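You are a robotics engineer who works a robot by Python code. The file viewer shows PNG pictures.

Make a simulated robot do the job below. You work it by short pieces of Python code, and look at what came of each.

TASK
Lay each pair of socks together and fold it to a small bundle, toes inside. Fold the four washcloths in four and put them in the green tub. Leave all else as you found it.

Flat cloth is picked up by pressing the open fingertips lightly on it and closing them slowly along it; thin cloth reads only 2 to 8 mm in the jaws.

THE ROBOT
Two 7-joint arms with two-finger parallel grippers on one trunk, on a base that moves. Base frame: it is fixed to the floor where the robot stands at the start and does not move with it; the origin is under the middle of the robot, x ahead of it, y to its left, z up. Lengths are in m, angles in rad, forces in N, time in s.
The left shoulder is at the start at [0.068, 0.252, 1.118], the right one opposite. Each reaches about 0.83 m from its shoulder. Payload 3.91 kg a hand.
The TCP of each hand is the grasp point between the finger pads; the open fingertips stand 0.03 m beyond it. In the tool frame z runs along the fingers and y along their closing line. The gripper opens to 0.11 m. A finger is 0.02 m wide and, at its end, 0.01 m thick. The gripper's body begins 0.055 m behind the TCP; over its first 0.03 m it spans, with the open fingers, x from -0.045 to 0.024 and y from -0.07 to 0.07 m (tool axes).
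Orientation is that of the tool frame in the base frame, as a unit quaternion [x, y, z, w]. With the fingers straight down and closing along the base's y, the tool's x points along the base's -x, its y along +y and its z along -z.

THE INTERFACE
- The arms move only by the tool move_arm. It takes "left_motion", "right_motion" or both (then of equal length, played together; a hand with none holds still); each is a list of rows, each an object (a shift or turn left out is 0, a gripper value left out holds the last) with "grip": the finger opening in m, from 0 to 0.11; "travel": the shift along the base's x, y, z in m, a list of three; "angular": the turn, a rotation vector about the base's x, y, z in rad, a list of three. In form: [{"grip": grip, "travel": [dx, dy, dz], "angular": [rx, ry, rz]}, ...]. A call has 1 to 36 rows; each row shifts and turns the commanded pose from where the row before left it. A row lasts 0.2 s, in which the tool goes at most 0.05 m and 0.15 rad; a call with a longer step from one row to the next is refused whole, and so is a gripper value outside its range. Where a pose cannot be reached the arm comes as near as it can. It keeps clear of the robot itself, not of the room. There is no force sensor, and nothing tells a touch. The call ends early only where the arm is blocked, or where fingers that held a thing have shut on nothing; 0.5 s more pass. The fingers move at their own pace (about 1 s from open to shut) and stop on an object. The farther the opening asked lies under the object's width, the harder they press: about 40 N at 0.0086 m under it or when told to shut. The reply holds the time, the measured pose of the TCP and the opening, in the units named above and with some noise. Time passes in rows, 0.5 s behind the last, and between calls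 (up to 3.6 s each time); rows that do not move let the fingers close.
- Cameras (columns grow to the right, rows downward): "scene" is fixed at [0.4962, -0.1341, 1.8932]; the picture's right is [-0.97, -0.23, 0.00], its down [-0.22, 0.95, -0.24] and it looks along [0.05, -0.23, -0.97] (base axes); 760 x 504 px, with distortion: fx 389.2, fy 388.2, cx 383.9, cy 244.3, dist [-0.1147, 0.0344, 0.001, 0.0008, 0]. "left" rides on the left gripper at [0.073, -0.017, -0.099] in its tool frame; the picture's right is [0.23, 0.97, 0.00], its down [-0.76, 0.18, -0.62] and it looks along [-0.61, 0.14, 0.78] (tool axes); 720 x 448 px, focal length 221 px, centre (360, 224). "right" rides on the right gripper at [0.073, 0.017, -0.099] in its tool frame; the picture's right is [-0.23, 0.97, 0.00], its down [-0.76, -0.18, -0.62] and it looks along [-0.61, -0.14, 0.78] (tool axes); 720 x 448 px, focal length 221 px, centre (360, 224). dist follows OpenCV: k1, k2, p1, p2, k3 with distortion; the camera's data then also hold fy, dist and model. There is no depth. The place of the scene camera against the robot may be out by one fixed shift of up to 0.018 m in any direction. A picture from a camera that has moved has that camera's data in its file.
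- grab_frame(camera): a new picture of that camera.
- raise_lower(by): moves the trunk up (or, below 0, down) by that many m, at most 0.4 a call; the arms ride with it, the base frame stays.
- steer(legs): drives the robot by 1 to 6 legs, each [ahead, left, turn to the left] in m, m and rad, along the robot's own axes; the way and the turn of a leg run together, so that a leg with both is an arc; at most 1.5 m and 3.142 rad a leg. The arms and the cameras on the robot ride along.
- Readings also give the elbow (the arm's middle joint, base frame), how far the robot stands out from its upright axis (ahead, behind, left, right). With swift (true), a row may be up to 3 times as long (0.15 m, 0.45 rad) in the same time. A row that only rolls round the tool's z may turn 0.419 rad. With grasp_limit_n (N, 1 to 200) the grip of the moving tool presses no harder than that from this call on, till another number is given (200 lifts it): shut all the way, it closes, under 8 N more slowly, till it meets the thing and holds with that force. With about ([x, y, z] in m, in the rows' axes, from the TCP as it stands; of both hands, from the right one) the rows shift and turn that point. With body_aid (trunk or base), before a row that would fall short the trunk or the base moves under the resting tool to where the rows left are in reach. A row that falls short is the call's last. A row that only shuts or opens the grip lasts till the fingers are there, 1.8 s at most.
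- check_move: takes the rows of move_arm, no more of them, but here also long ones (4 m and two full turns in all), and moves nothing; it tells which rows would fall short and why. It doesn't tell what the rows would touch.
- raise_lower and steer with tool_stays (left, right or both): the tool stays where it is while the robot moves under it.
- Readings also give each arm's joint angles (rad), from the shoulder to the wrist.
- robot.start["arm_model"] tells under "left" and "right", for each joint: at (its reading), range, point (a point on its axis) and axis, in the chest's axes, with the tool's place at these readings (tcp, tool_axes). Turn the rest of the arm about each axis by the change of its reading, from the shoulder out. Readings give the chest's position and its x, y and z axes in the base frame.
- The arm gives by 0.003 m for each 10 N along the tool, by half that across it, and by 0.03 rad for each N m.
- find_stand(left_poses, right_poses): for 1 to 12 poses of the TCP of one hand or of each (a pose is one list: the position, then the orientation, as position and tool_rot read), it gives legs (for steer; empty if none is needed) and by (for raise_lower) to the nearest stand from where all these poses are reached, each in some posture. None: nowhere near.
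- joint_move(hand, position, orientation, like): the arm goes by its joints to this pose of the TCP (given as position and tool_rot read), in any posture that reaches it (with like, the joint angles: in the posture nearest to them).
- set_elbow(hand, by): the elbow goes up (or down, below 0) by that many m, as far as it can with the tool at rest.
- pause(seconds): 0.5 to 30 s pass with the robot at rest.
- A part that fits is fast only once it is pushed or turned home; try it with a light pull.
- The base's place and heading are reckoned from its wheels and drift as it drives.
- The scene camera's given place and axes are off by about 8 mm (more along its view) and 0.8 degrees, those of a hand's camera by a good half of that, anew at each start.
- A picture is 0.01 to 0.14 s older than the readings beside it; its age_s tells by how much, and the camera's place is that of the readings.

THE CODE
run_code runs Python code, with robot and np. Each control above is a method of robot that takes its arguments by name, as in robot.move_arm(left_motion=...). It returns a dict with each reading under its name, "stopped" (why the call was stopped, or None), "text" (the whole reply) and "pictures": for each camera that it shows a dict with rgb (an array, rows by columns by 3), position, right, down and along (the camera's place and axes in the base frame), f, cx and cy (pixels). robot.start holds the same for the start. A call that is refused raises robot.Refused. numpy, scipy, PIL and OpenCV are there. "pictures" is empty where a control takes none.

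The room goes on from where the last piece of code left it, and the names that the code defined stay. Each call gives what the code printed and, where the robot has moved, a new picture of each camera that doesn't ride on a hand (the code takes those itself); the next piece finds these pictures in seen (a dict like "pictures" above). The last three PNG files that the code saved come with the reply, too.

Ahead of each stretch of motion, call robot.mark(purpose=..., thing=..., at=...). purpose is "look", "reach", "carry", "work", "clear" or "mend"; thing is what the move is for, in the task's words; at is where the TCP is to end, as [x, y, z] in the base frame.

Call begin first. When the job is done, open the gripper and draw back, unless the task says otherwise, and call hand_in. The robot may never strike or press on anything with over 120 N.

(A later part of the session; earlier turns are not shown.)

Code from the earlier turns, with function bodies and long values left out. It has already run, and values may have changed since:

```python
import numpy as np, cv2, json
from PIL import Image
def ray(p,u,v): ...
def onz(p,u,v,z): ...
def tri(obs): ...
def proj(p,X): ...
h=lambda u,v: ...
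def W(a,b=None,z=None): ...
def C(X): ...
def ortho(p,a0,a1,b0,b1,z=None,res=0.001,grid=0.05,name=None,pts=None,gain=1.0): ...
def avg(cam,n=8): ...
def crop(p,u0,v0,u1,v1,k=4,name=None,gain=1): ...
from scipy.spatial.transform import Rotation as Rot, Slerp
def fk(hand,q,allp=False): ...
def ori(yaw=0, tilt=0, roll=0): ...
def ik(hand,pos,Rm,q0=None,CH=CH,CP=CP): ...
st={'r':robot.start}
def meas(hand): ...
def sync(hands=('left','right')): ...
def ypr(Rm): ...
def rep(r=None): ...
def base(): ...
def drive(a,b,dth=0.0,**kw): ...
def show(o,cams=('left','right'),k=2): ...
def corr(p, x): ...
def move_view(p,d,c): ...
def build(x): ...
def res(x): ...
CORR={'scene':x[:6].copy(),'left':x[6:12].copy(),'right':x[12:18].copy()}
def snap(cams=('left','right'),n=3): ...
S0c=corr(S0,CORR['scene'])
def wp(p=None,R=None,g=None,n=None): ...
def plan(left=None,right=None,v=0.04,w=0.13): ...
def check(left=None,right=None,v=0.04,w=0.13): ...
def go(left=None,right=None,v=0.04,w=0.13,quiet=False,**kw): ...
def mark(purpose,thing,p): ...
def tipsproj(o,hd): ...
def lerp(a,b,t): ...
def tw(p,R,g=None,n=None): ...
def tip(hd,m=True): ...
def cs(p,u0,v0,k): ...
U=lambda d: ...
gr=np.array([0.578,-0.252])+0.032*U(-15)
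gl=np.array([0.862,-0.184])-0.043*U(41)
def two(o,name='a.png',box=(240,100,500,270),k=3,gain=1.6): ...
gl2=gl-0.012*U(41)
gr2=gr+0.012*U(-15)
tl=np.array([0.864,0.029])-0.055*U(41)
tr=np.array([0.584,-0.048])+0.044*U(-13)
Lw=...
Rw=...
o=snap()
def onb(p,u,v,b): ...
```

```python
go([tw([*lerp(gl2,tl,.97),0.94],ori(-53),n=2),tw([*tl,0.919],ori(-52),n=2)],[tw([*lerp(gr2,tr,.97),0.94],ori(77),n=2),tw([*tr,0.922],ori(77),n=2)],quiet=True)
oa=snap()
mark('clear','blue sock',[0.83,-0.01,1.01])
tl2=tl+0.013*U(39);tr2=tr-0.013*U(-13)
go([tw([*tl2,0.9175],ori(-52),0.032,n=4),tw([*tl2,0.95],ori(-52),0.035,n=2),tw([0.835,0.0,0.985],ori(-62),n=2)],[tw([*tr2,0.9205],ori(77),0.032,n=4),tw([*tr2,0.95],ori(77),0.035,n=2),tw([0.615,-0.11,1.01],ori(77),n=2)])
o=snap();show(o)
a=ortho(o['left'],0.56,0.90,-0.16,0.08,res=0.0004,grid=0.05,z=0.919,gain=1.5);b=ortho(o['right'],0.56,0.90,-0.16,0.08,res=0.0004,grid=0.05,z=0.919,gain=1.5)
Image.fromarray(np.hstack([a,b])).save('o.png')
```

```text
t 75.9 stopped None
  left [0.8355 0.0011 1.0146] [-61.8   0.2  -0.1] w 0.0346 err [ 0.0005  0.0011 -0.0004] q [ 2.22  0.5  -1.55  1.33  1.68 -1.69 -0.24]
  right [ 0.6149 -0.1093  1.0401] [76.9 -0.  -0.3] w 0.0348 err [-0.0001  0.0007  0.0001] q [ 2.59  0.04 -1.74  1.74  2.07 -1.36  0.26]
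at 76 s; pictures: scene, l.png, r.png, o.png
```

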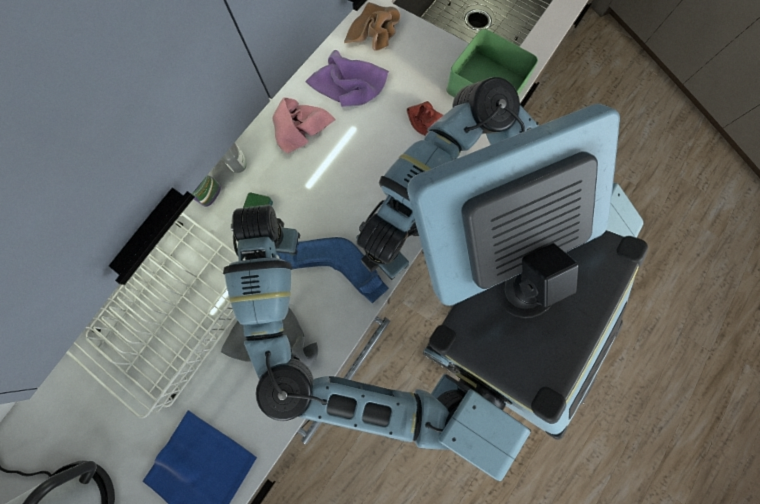

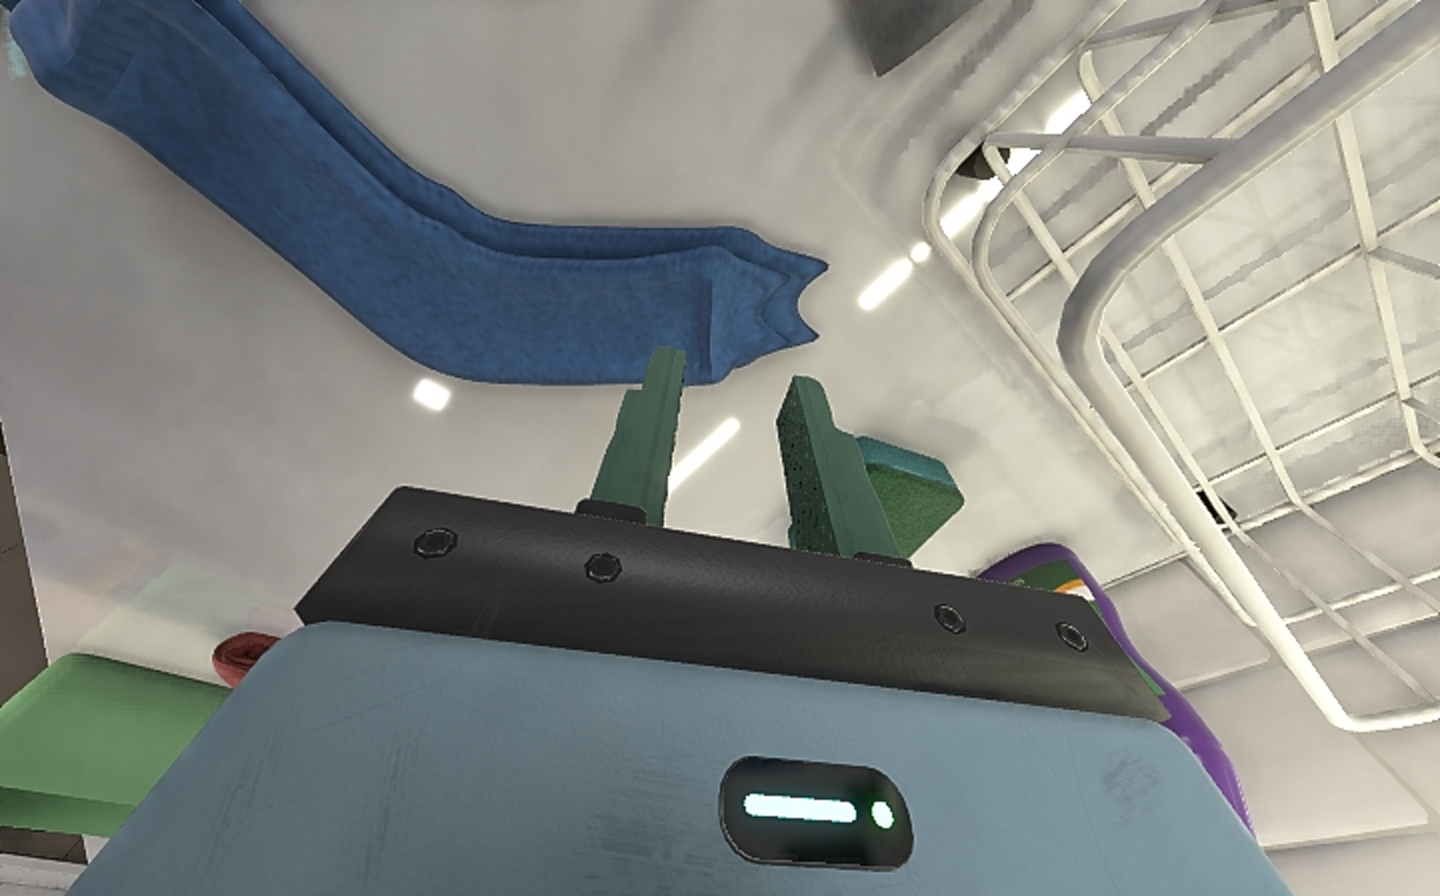

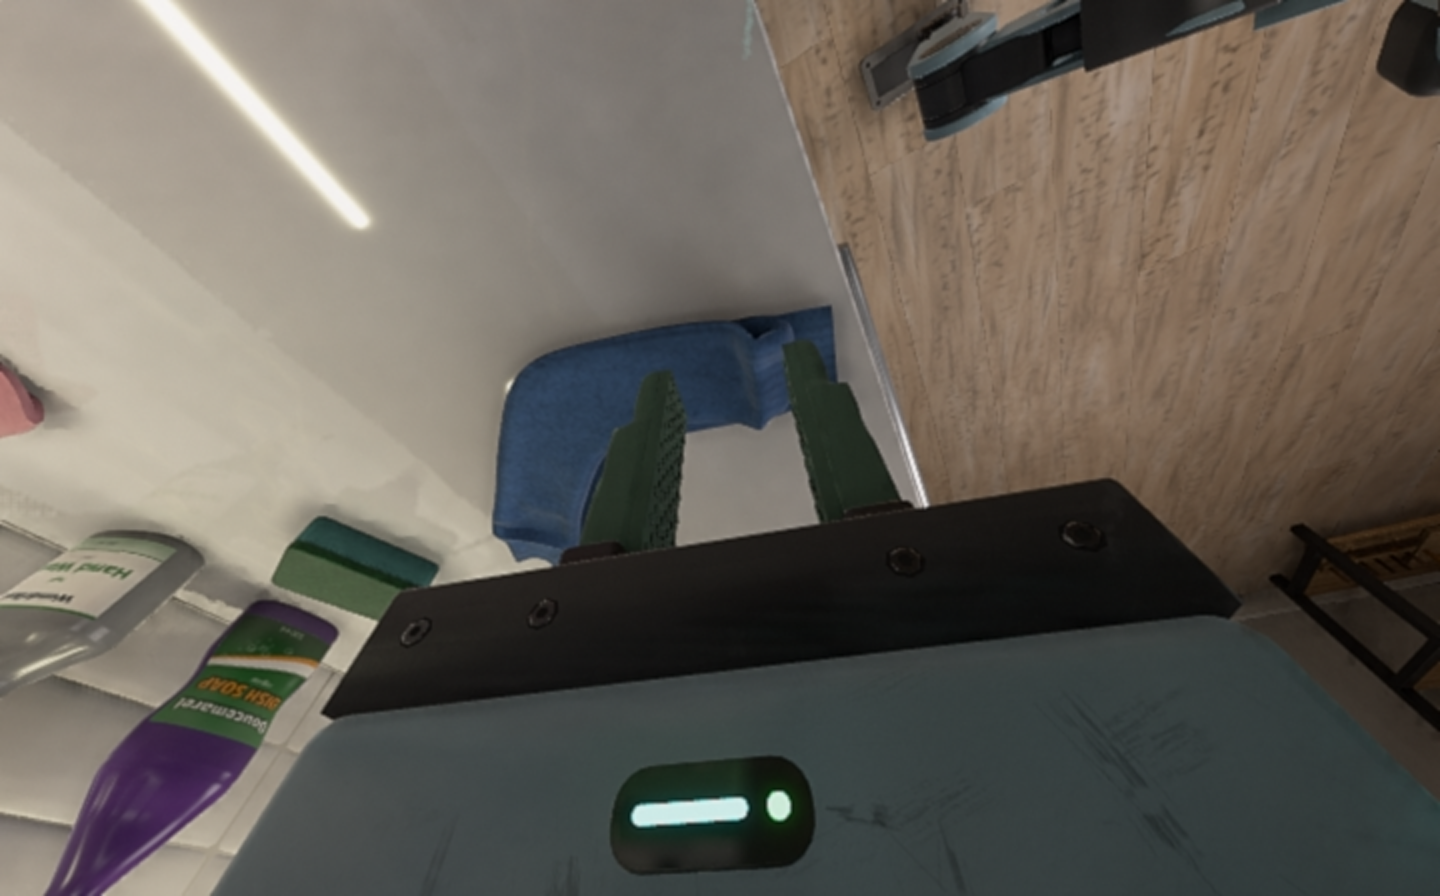

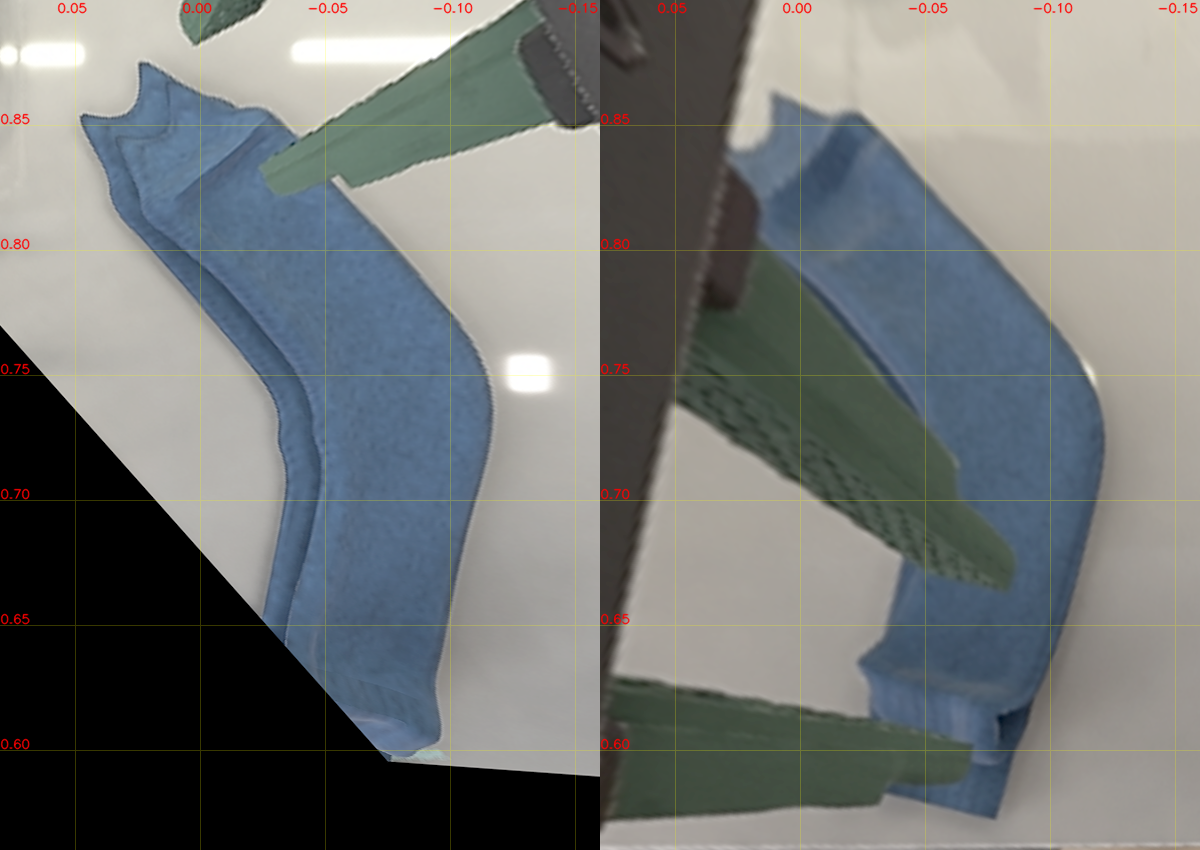

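```python
def totool(o,hd,u,v):
    r=o['r'];p=np.array(r[hd+'_position']);Rm=Rot.from_quat(r[hd+'_tool_rot']).as_matrix();o_,d=ray(o[hd],*h(u,v));return Rm.T@(o_-p),Rm.T@d
for uv in [(398,487),(1085,595),(295,607),(1170,718),(290,632),(1175,730),(70,893),(1278,893)]:
    o_,d=totool(o,'left',*uv);print(uv,[o_+d*(x-o_[0])/d[0] for x in(0.024,0.018)])
```

```text
(398, 487) [array([ 0.024 , -0.0514, -0.0555]), array([ 0.018 , -0.0554, -0.0503])]
(1085, 595) [array([ 0.024 ,  0.0615, -0.0543]), array([ 0.018 ,  0.0706, -0.0489])]
(295, 607) [array([ 0.024 , -0.0515, -0.0742]), array([ 0.018 , -0.0555, -0.0712])]
(1170, 718) [array([ 0.024 ,  0.0607, -0.0742]), array([ 0.018 ,  0.0696, -0.0712])]
(290, 632) [array([ 0.024 , -0.0501, -0.0768]), array([ 0.018 , -0.054 , -0.0741])]
(1175, 730) [array([ 0.024 ,  0.06  , -0.0758]), array([ 0.018 ,  0.0689, -0.073 ])]
(70, 893) [array([ 0.024 , -0.0505, -0.0958]), array([ 0.018 , -0.0543, -0.0953])]
(1278, 893) [array([ 0.024 ,  0.058 , -0.0919]), array([ 0.018 ,  0.0667, -0.0909])]
at 76 s; pictures: none, as the robot has not moved
```

```python
CORR['left'][0]-=0.004;CORR['right'][0]-=0.001
c0=np.array([0.8385,0.019]);R0=ori(-68,-4,-6)
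mark('reach','blue socks',[*c0,0.942])
Lw=[tw([*c0,0.94],R0,0.04,n=3),tw([*c0,0.9115],R0,n=3)];Rw=[tw([0.615,-0.21,1.02],ori(77)),tw([0.62,-0.30,1.02],ori(77))]
check(Lw,Rw)
go(Lw,Rw);print(tip('left'))
oa=snap(('left',));show(oa,('left',))
```

```text
6 rows: every row is in reach
t 77.7 stopped None
  left [0.8421 0.0188 0.9441] [-68.   -3.7  -5.6] w 0.0409 err [-0.0001  0.0005  0.0028] q [ 2.1   0.48 -1.59  1.21  1.66 -1.68 -0.44]
  right [ 0.62   -0.2992  1.0493] [77.  -0.2 -0.3] w 0.0348 err [-0.      0.0008 -0.0007] q [ 2.64  0.62 -1.79  2.14  2.02 -1.44  0.09]
[0.8387 0.0195 0.9143]
at 78 s; pictures: scene, l.png
```

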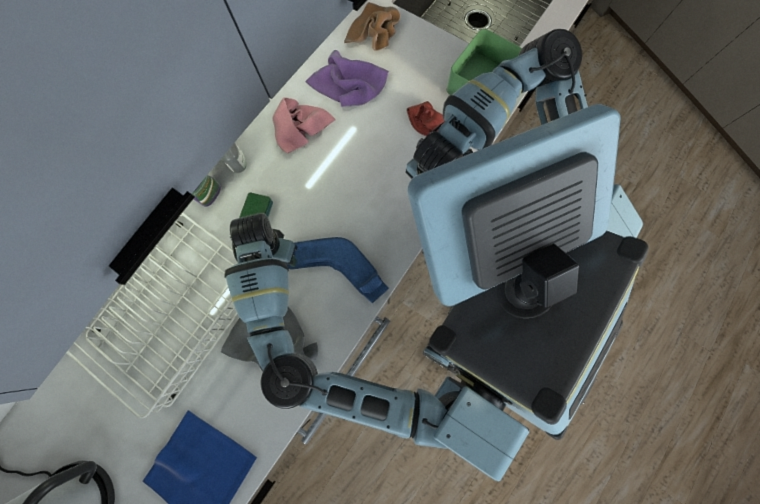

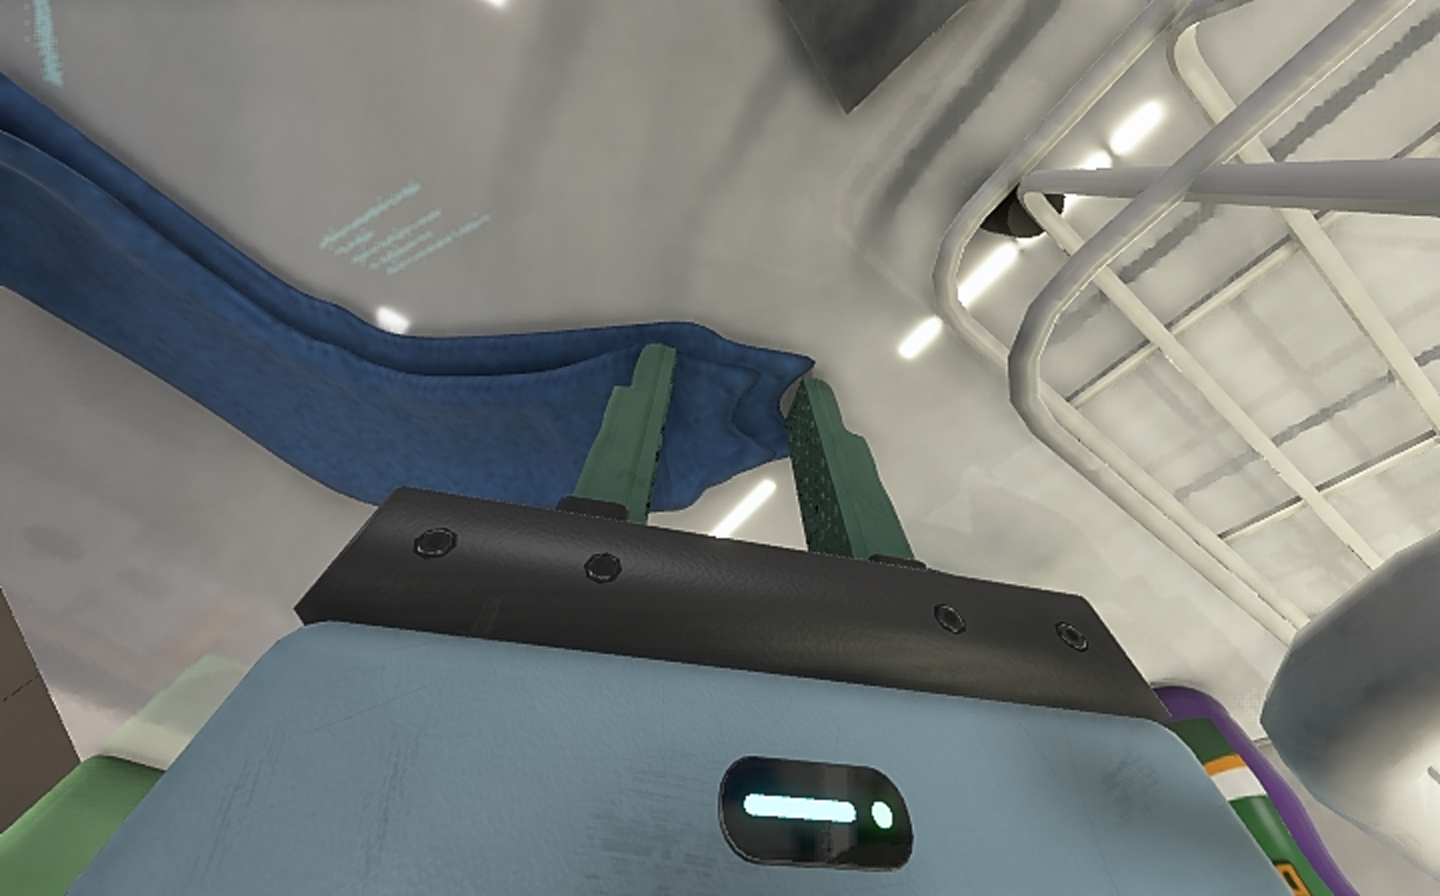

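```python
mark('work','blue socks',[0.733,-0.047,0.965])
c1=c0-0.014*U(24)
go([tw([*c1,0.9115],R0,0.0,n=8),wp(n=2)],quiet=True);print(st['r']['left_width'])
oa=snap(('left',))
go([tw([*(c1-0.008*U(41)),0.935],ori(-65,-2,-2),n=2),tw([0.803,-0.007,0.958],ori(-60,0,5),n=2)])
ob=snap(('left',))
Image.fromarray(np.vstack([crop(oa['left'],240,110,480,270,5,gain=1.6),crop(ob['left'],240,110,480,270,5,gain=1.6)])).save('a.png')
```

```text
0.0061
t 81.1 stopped None
  left [ 0.8019 -0.0069  0.9876] [-60.2  -0.1   4.9] w 0.0059 err [ 0.0012  0.0014 -0.0003] q [ 2.2   0.57 -1.59  1.59  1.6  -1.62 -0.04]
  right [ 0.6205 -0.2986  1.0493] [77.  -0.2 -0.3] w 0.0348 err [ 0.0005  0.0014 -0.0007] q [ 2.64  0.62 -1.79  2.14  2.03 -1.44  0.09]
at 81 s; pictures: scene, a.png
```

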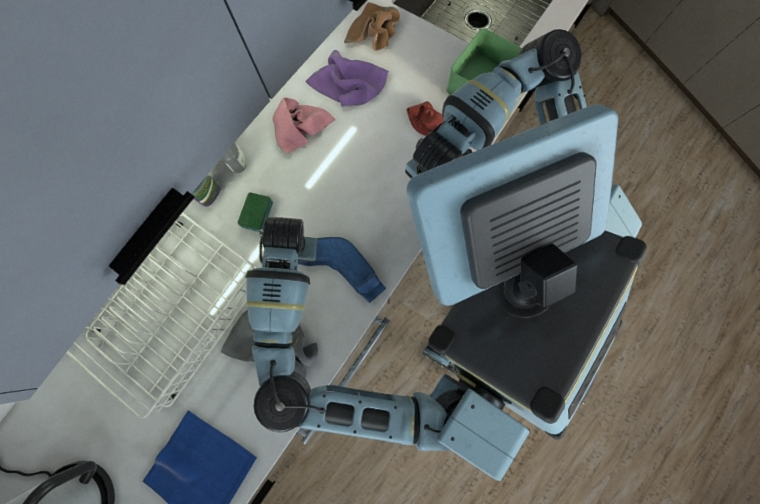

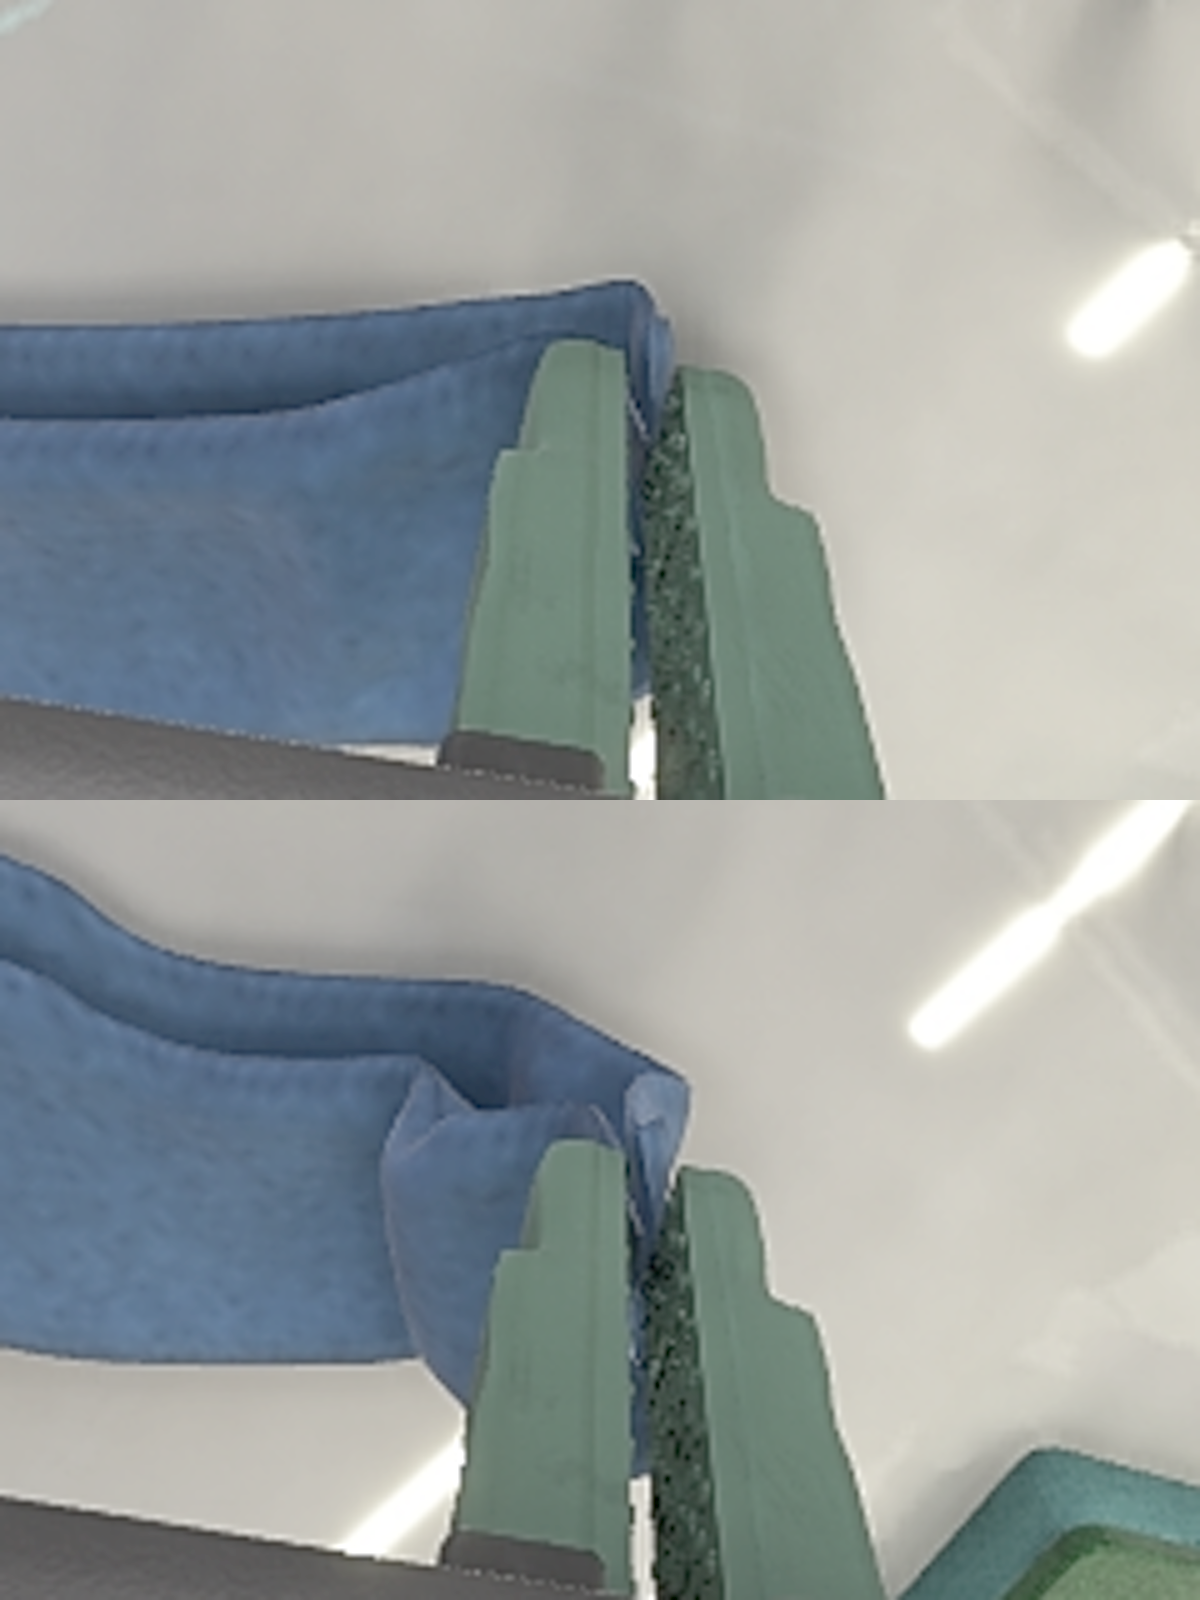

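```python
R1=ori(-48,0,35)
Lw=[tw([0.778,-0.024,0.972],ori(-56,0,14),n=2),tw([0.752,-0.039,0.968],ori(-52,0,24),n=2),tw([0.733,-0.049,0.953],ori(-49,0,32),n=2),tw([0.722,-0.055,0.938],R1,n=2)]
check(Lw)
go(Lw,quiet=True);oa=snap(('left',))
mark('clear','blue socks',[0.70,-0.04,1.03])
t1=tip('left',False);up=R1@np.array([0,1,0.])
go([tw(t1+0.012*up,R1,0.032,n=3),tw(t1+0.012*up-0.035*R1[:,2]+[-0.008,-0.006,0],R1,n=2),tw([0.70,-0.07,1.0],ori(-65,0,12),0.04,n=3)])
o=snap(('left','scene'));show(o,('left',));crop(oa['left'],200,100,500,270,5,'a.png',gain=1.6)
ortho(o['left'],0.56,0.84,-0.16,0.06,res=0.0003,grid=0.05,z=0.92,gain=1.5,name='o.png');
```

```text
8 rows: every row is in reach
t 85.6 stopped None
  left [ 0.6953 -0.0719  1.0294] [-65.    0.4  11.8] w 0.0403 err [0.001  0.0008 0.0001] q [ 2.42  0.52 -1.66  1.99  1.68 -1.58  0.32]
  right [ 0.6205 -0.2988  1.0492] [76.9 -0.1 -0.4] w 0.0348 err [ 0.0005  0.0012 -0.0008] q [ 2.64  0.62 -1.79  2.14  2.02 -1.44  0.09]
at 86 s; pictures: scene, l.png, a.png, o.png
```

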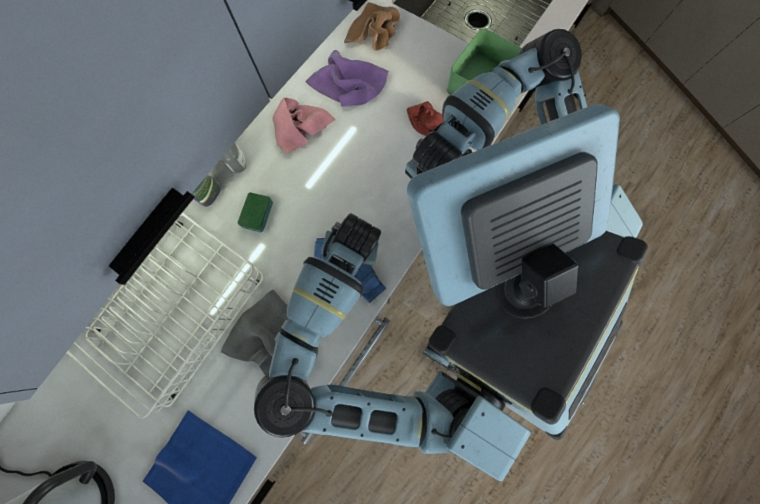

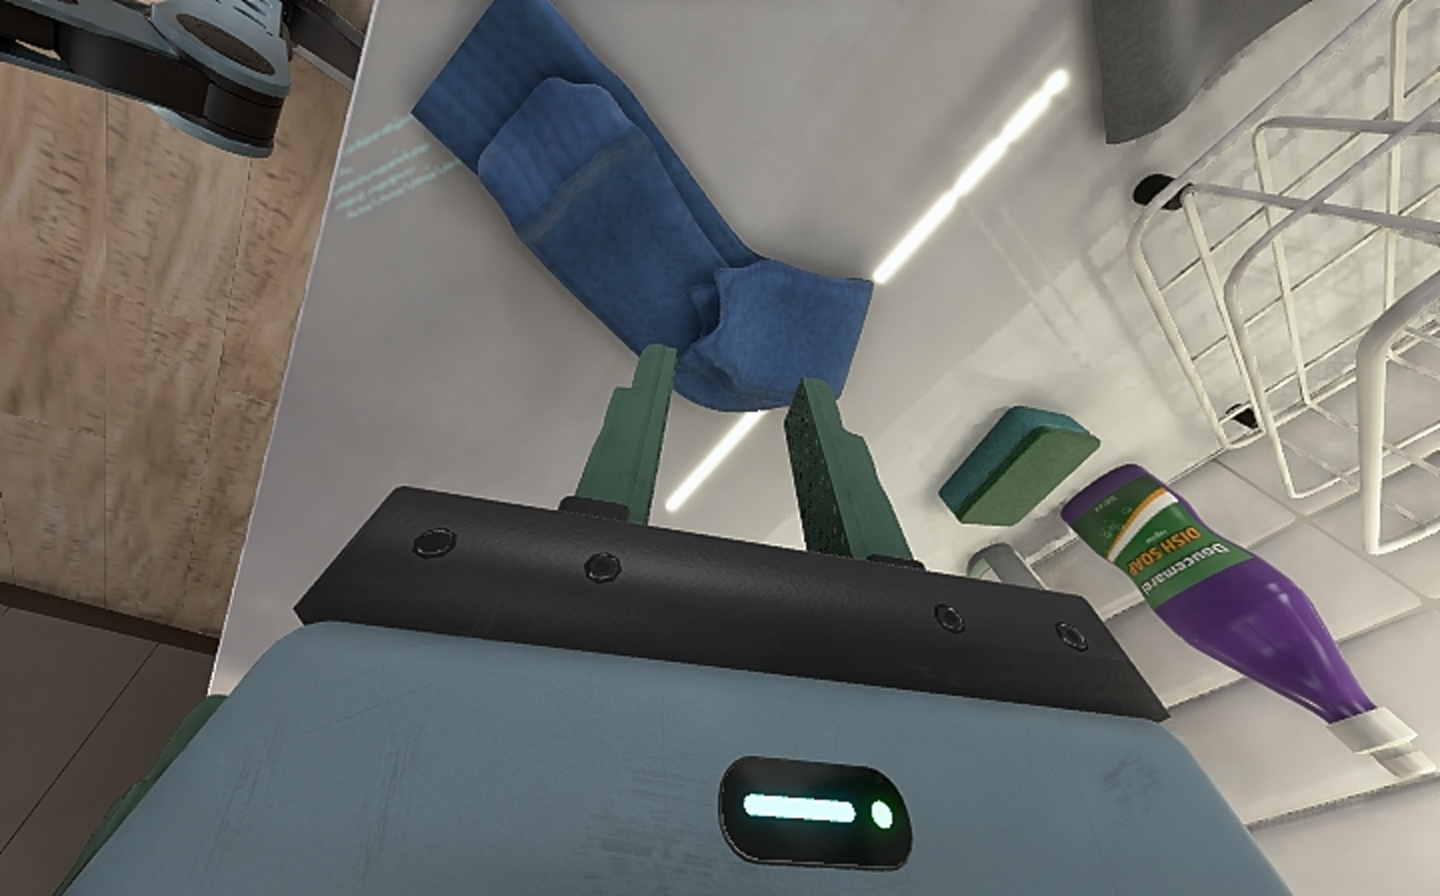

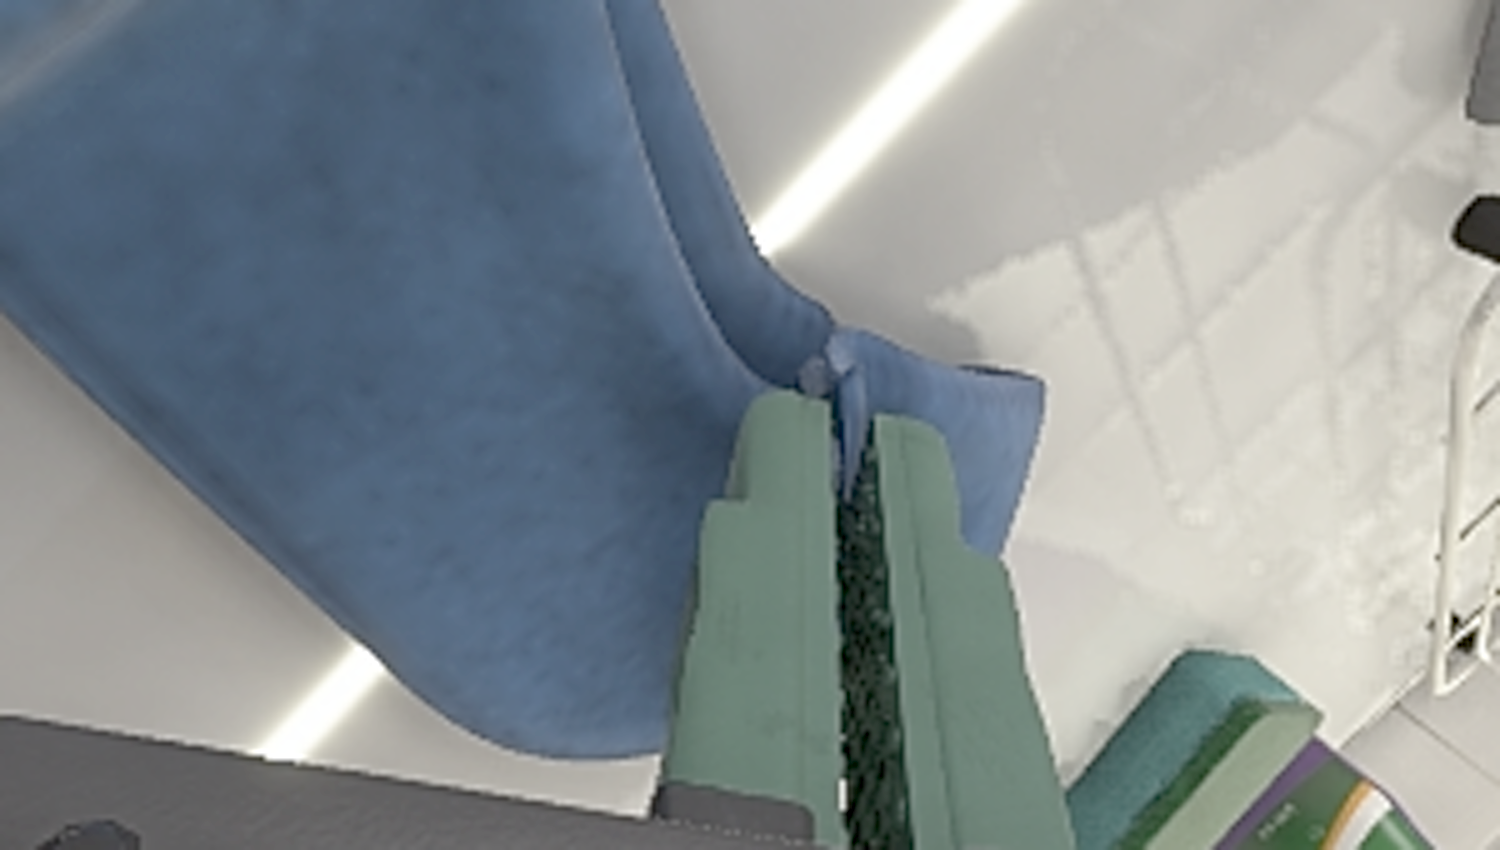

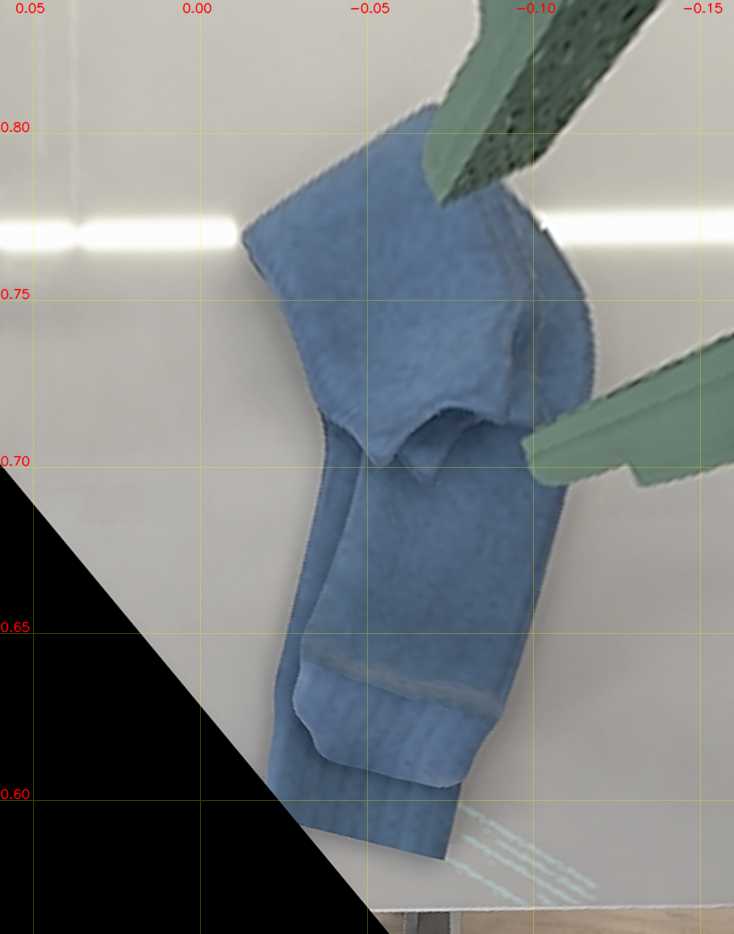

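```python
c0=np.array([0.589,-0.048])+0.0205*U(-13);R0=ori(-103,0,6)
mark('reach','blue socks',[*c0,0.942])
Lw=[tw([*(c0+[0.01,0]),0.955],ori(-99,0,7),0.047),tw([*c0,0.93],R0,n=2),tw([*c0,0.9135],R0,n=2)]
check(Lw)
go(Lw);print(tip('left'))
oa=snap(('left',));crop(oa['left'],240,110,480,270,5,'a.png',gain=1.6);
```

```text
9 rows: every row is in reach
t 87.7 stopped None
  left [ 0.6068 -0.0506  0.9461] [-102.9    0.2    5.9] w 0.0471 err [0.0009 0.0013 0.0028] q [ 2.26  0.68 -1.71  2.34  1.56 -1.44 -0.14]
  right [ 0.6202 -0.2987  1.0493] [77.  -0.1 -0.4] w 0.0348 err [ 0.0002  0.0013 -0.0007] q [ 2.64  0.62 -1.8   2.14  2.02 -1.43  0.09]
[ 0.6098 -0.0514  0.9163]
at 88 s; pictures: scene, a.png
```

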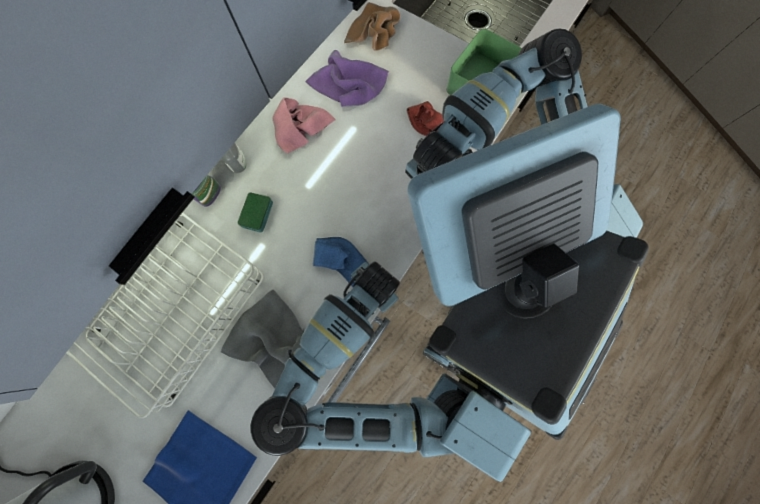

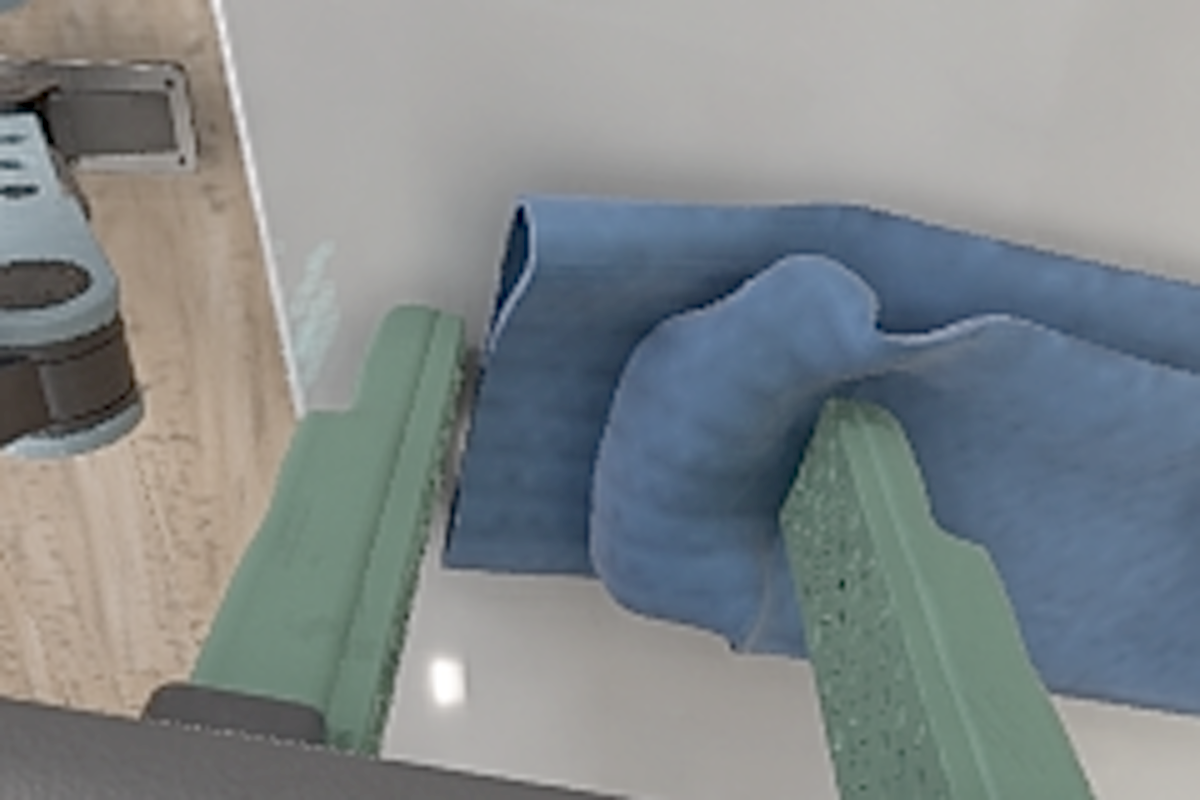

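```python
mark('work','blue socks',[0.768,-0.064,0.968])
c1=c0+0.018*U(-13)
go([tw([*c1,0.9135],R0,0.0,n=8),wp(n=2)],quiet=True);print(st['r']['left_width'])
oa=snap(('left',))
R1=ori(-84,0,-33)
Lw=[tw([0.635,-0.058,0.938],ori(-101,0,2),n=2),tw([0.654,-0.062,0.962],ori(-98,0,-4),n=2),tw([0.685,-0.067,0.976],ori(-94,0,-13),n=2),tw([0.718,-0.068,0.972],ori(-89,0,-23),n=2),tw([0.742,-0.066,0.957],ori(-86,0,-30),n=2),tw([0.753,-0.065,0.944],R1,n=2)]
check(Lw)
go(Lw)
ob=snap(('left','scene'))
Image.fromarray(np.vstack([crop(oa['left'],240,110,480,270,4,gain=1.6),crop(ob['left'],240,70,480,230,4,gain=1.6)])).save('a.png')
crop(ob['scene'],290,210,390,310,9,'b.png',1.5);
```

```text
0.0078
12 rows: every row is in reach
t 92.6 stopped None
  left [ 0.7696 -0.0621  0.9682] [-84.1   0.2 -32.8] w 0.007 err [ 0.0004  0.0011 -0.001 ] q [ 2.14  0.3  -1.69  1.09  2.13 -1.87 -0.62]
  right [ 0.6206 -0.2989  1.0493] [77.  -0.2 -0.3] w 0.0348 err [ 0.0006  0.0011 -0.0007] q [ 2.64  0.62 -1.79  2.14  2.02 -1.44  0.09]
at 93 s; pictures: scene, a.png, b.png
```

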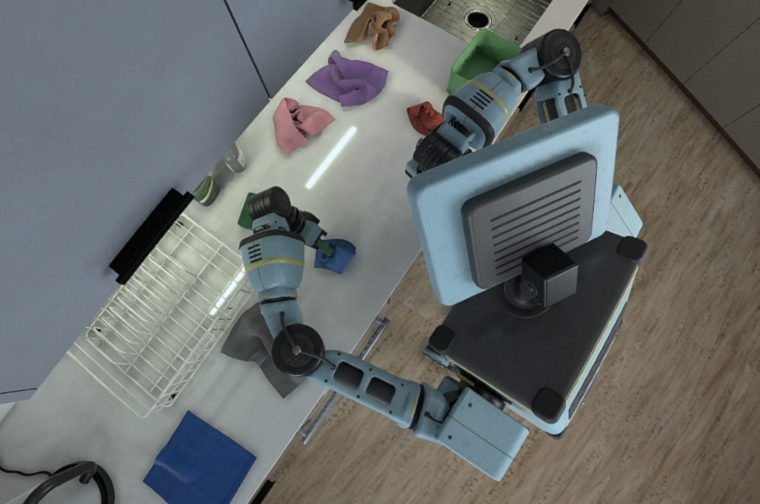

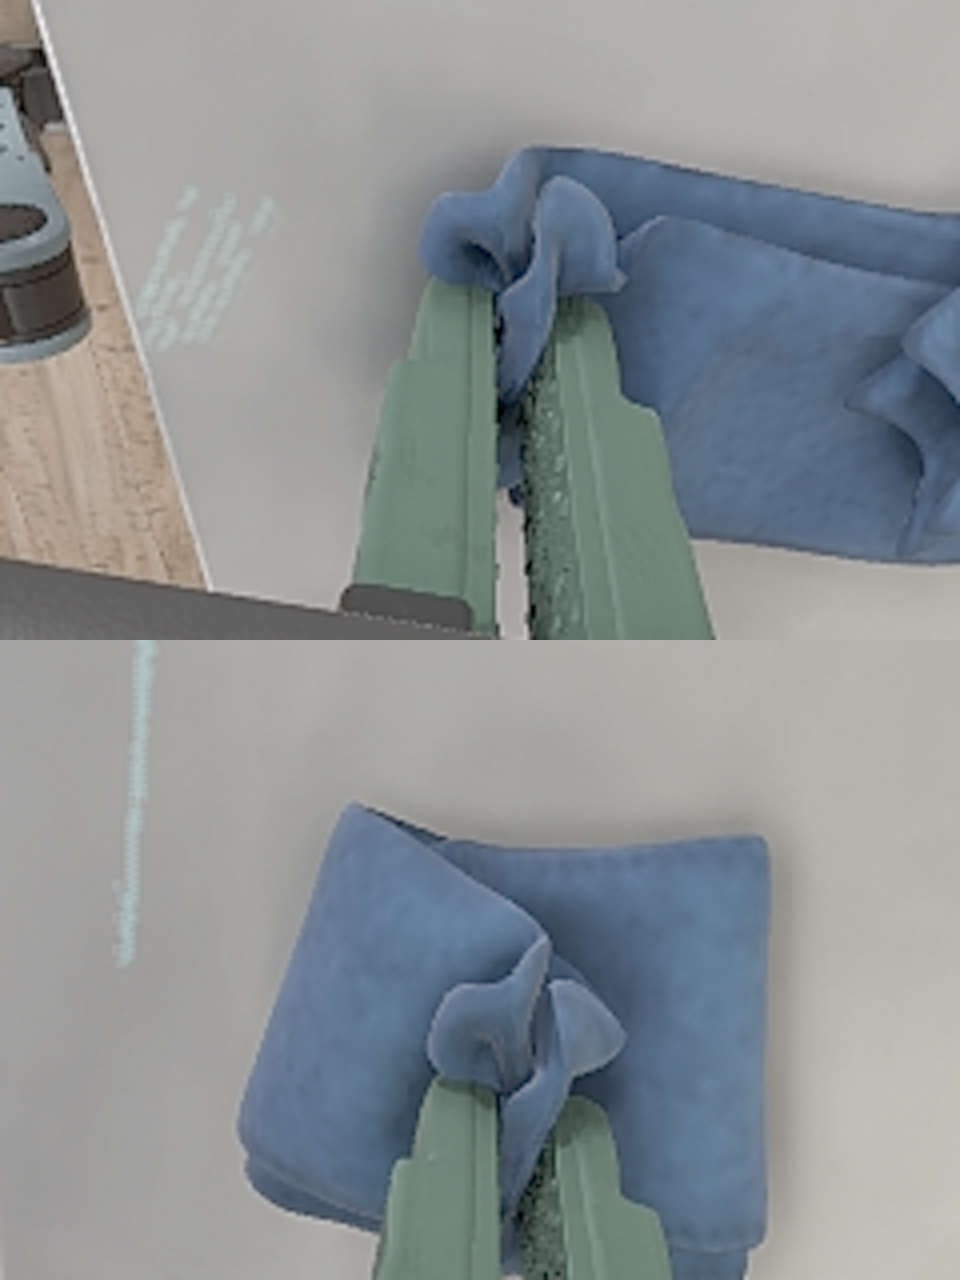

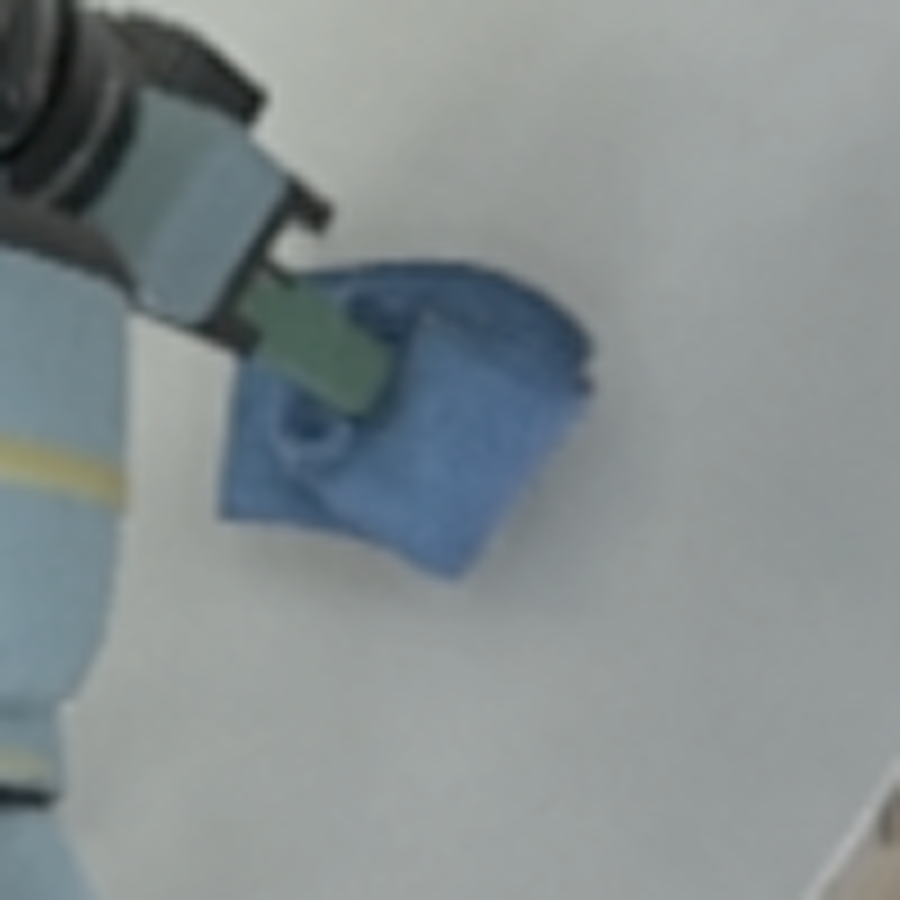

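```python
t1=np.array([0.762,-0.064,0.941]);up=R1@np.array([0,-1,0.])
go([tw(t1,R1,n=2)],quiet=True)
mark('clear','blue socks',[0.75,-0.02,1.06])
go([tw(t1+0.012*up,R1,0.036,n=3),tw(t1+0.012*up-0.035*R1[:,2]+[0.012,0,0],R1,n=2),tw([0.76,-0.04,1.03],ori(-60,0,-10),0.04,n=4)])
o=snap(('left','scene'));show(o,('left',))
a=ortho(o['left'],0.66,0.86,-0.16,0.04,res=0.0003,grid=0.05,z=0.925,gain=1.5);b=ortho(o['scene'],0.66,0.86,-0.16,0.04,res=0.0003,grid=0.05,z=0.925,gain=1.5)
Image.fromarray(np.hstack([a,b])).save('o.png')
```

```text
t 96.0 stopped None
  left [ 0.7657 -0.0367  1.0592] [-60.1   0.3 -10. ] w 0.0393 err [ 0.0012  0.0007 -0.0003] q [ 2.38  0.52 -1.66  1.49  2.01 -1.67 -0.07]
  right [ 0.6203 -0.299   1.0492] [76.9 -0.1 -0.2] w 0.0348 err [ 0.0003  0.001  -0.0008] q [ 2.63  0.62 -1.8   2.14  2.02 -1.43  0.09]
at 96 s; pictures: scene, l.png, o.png
```

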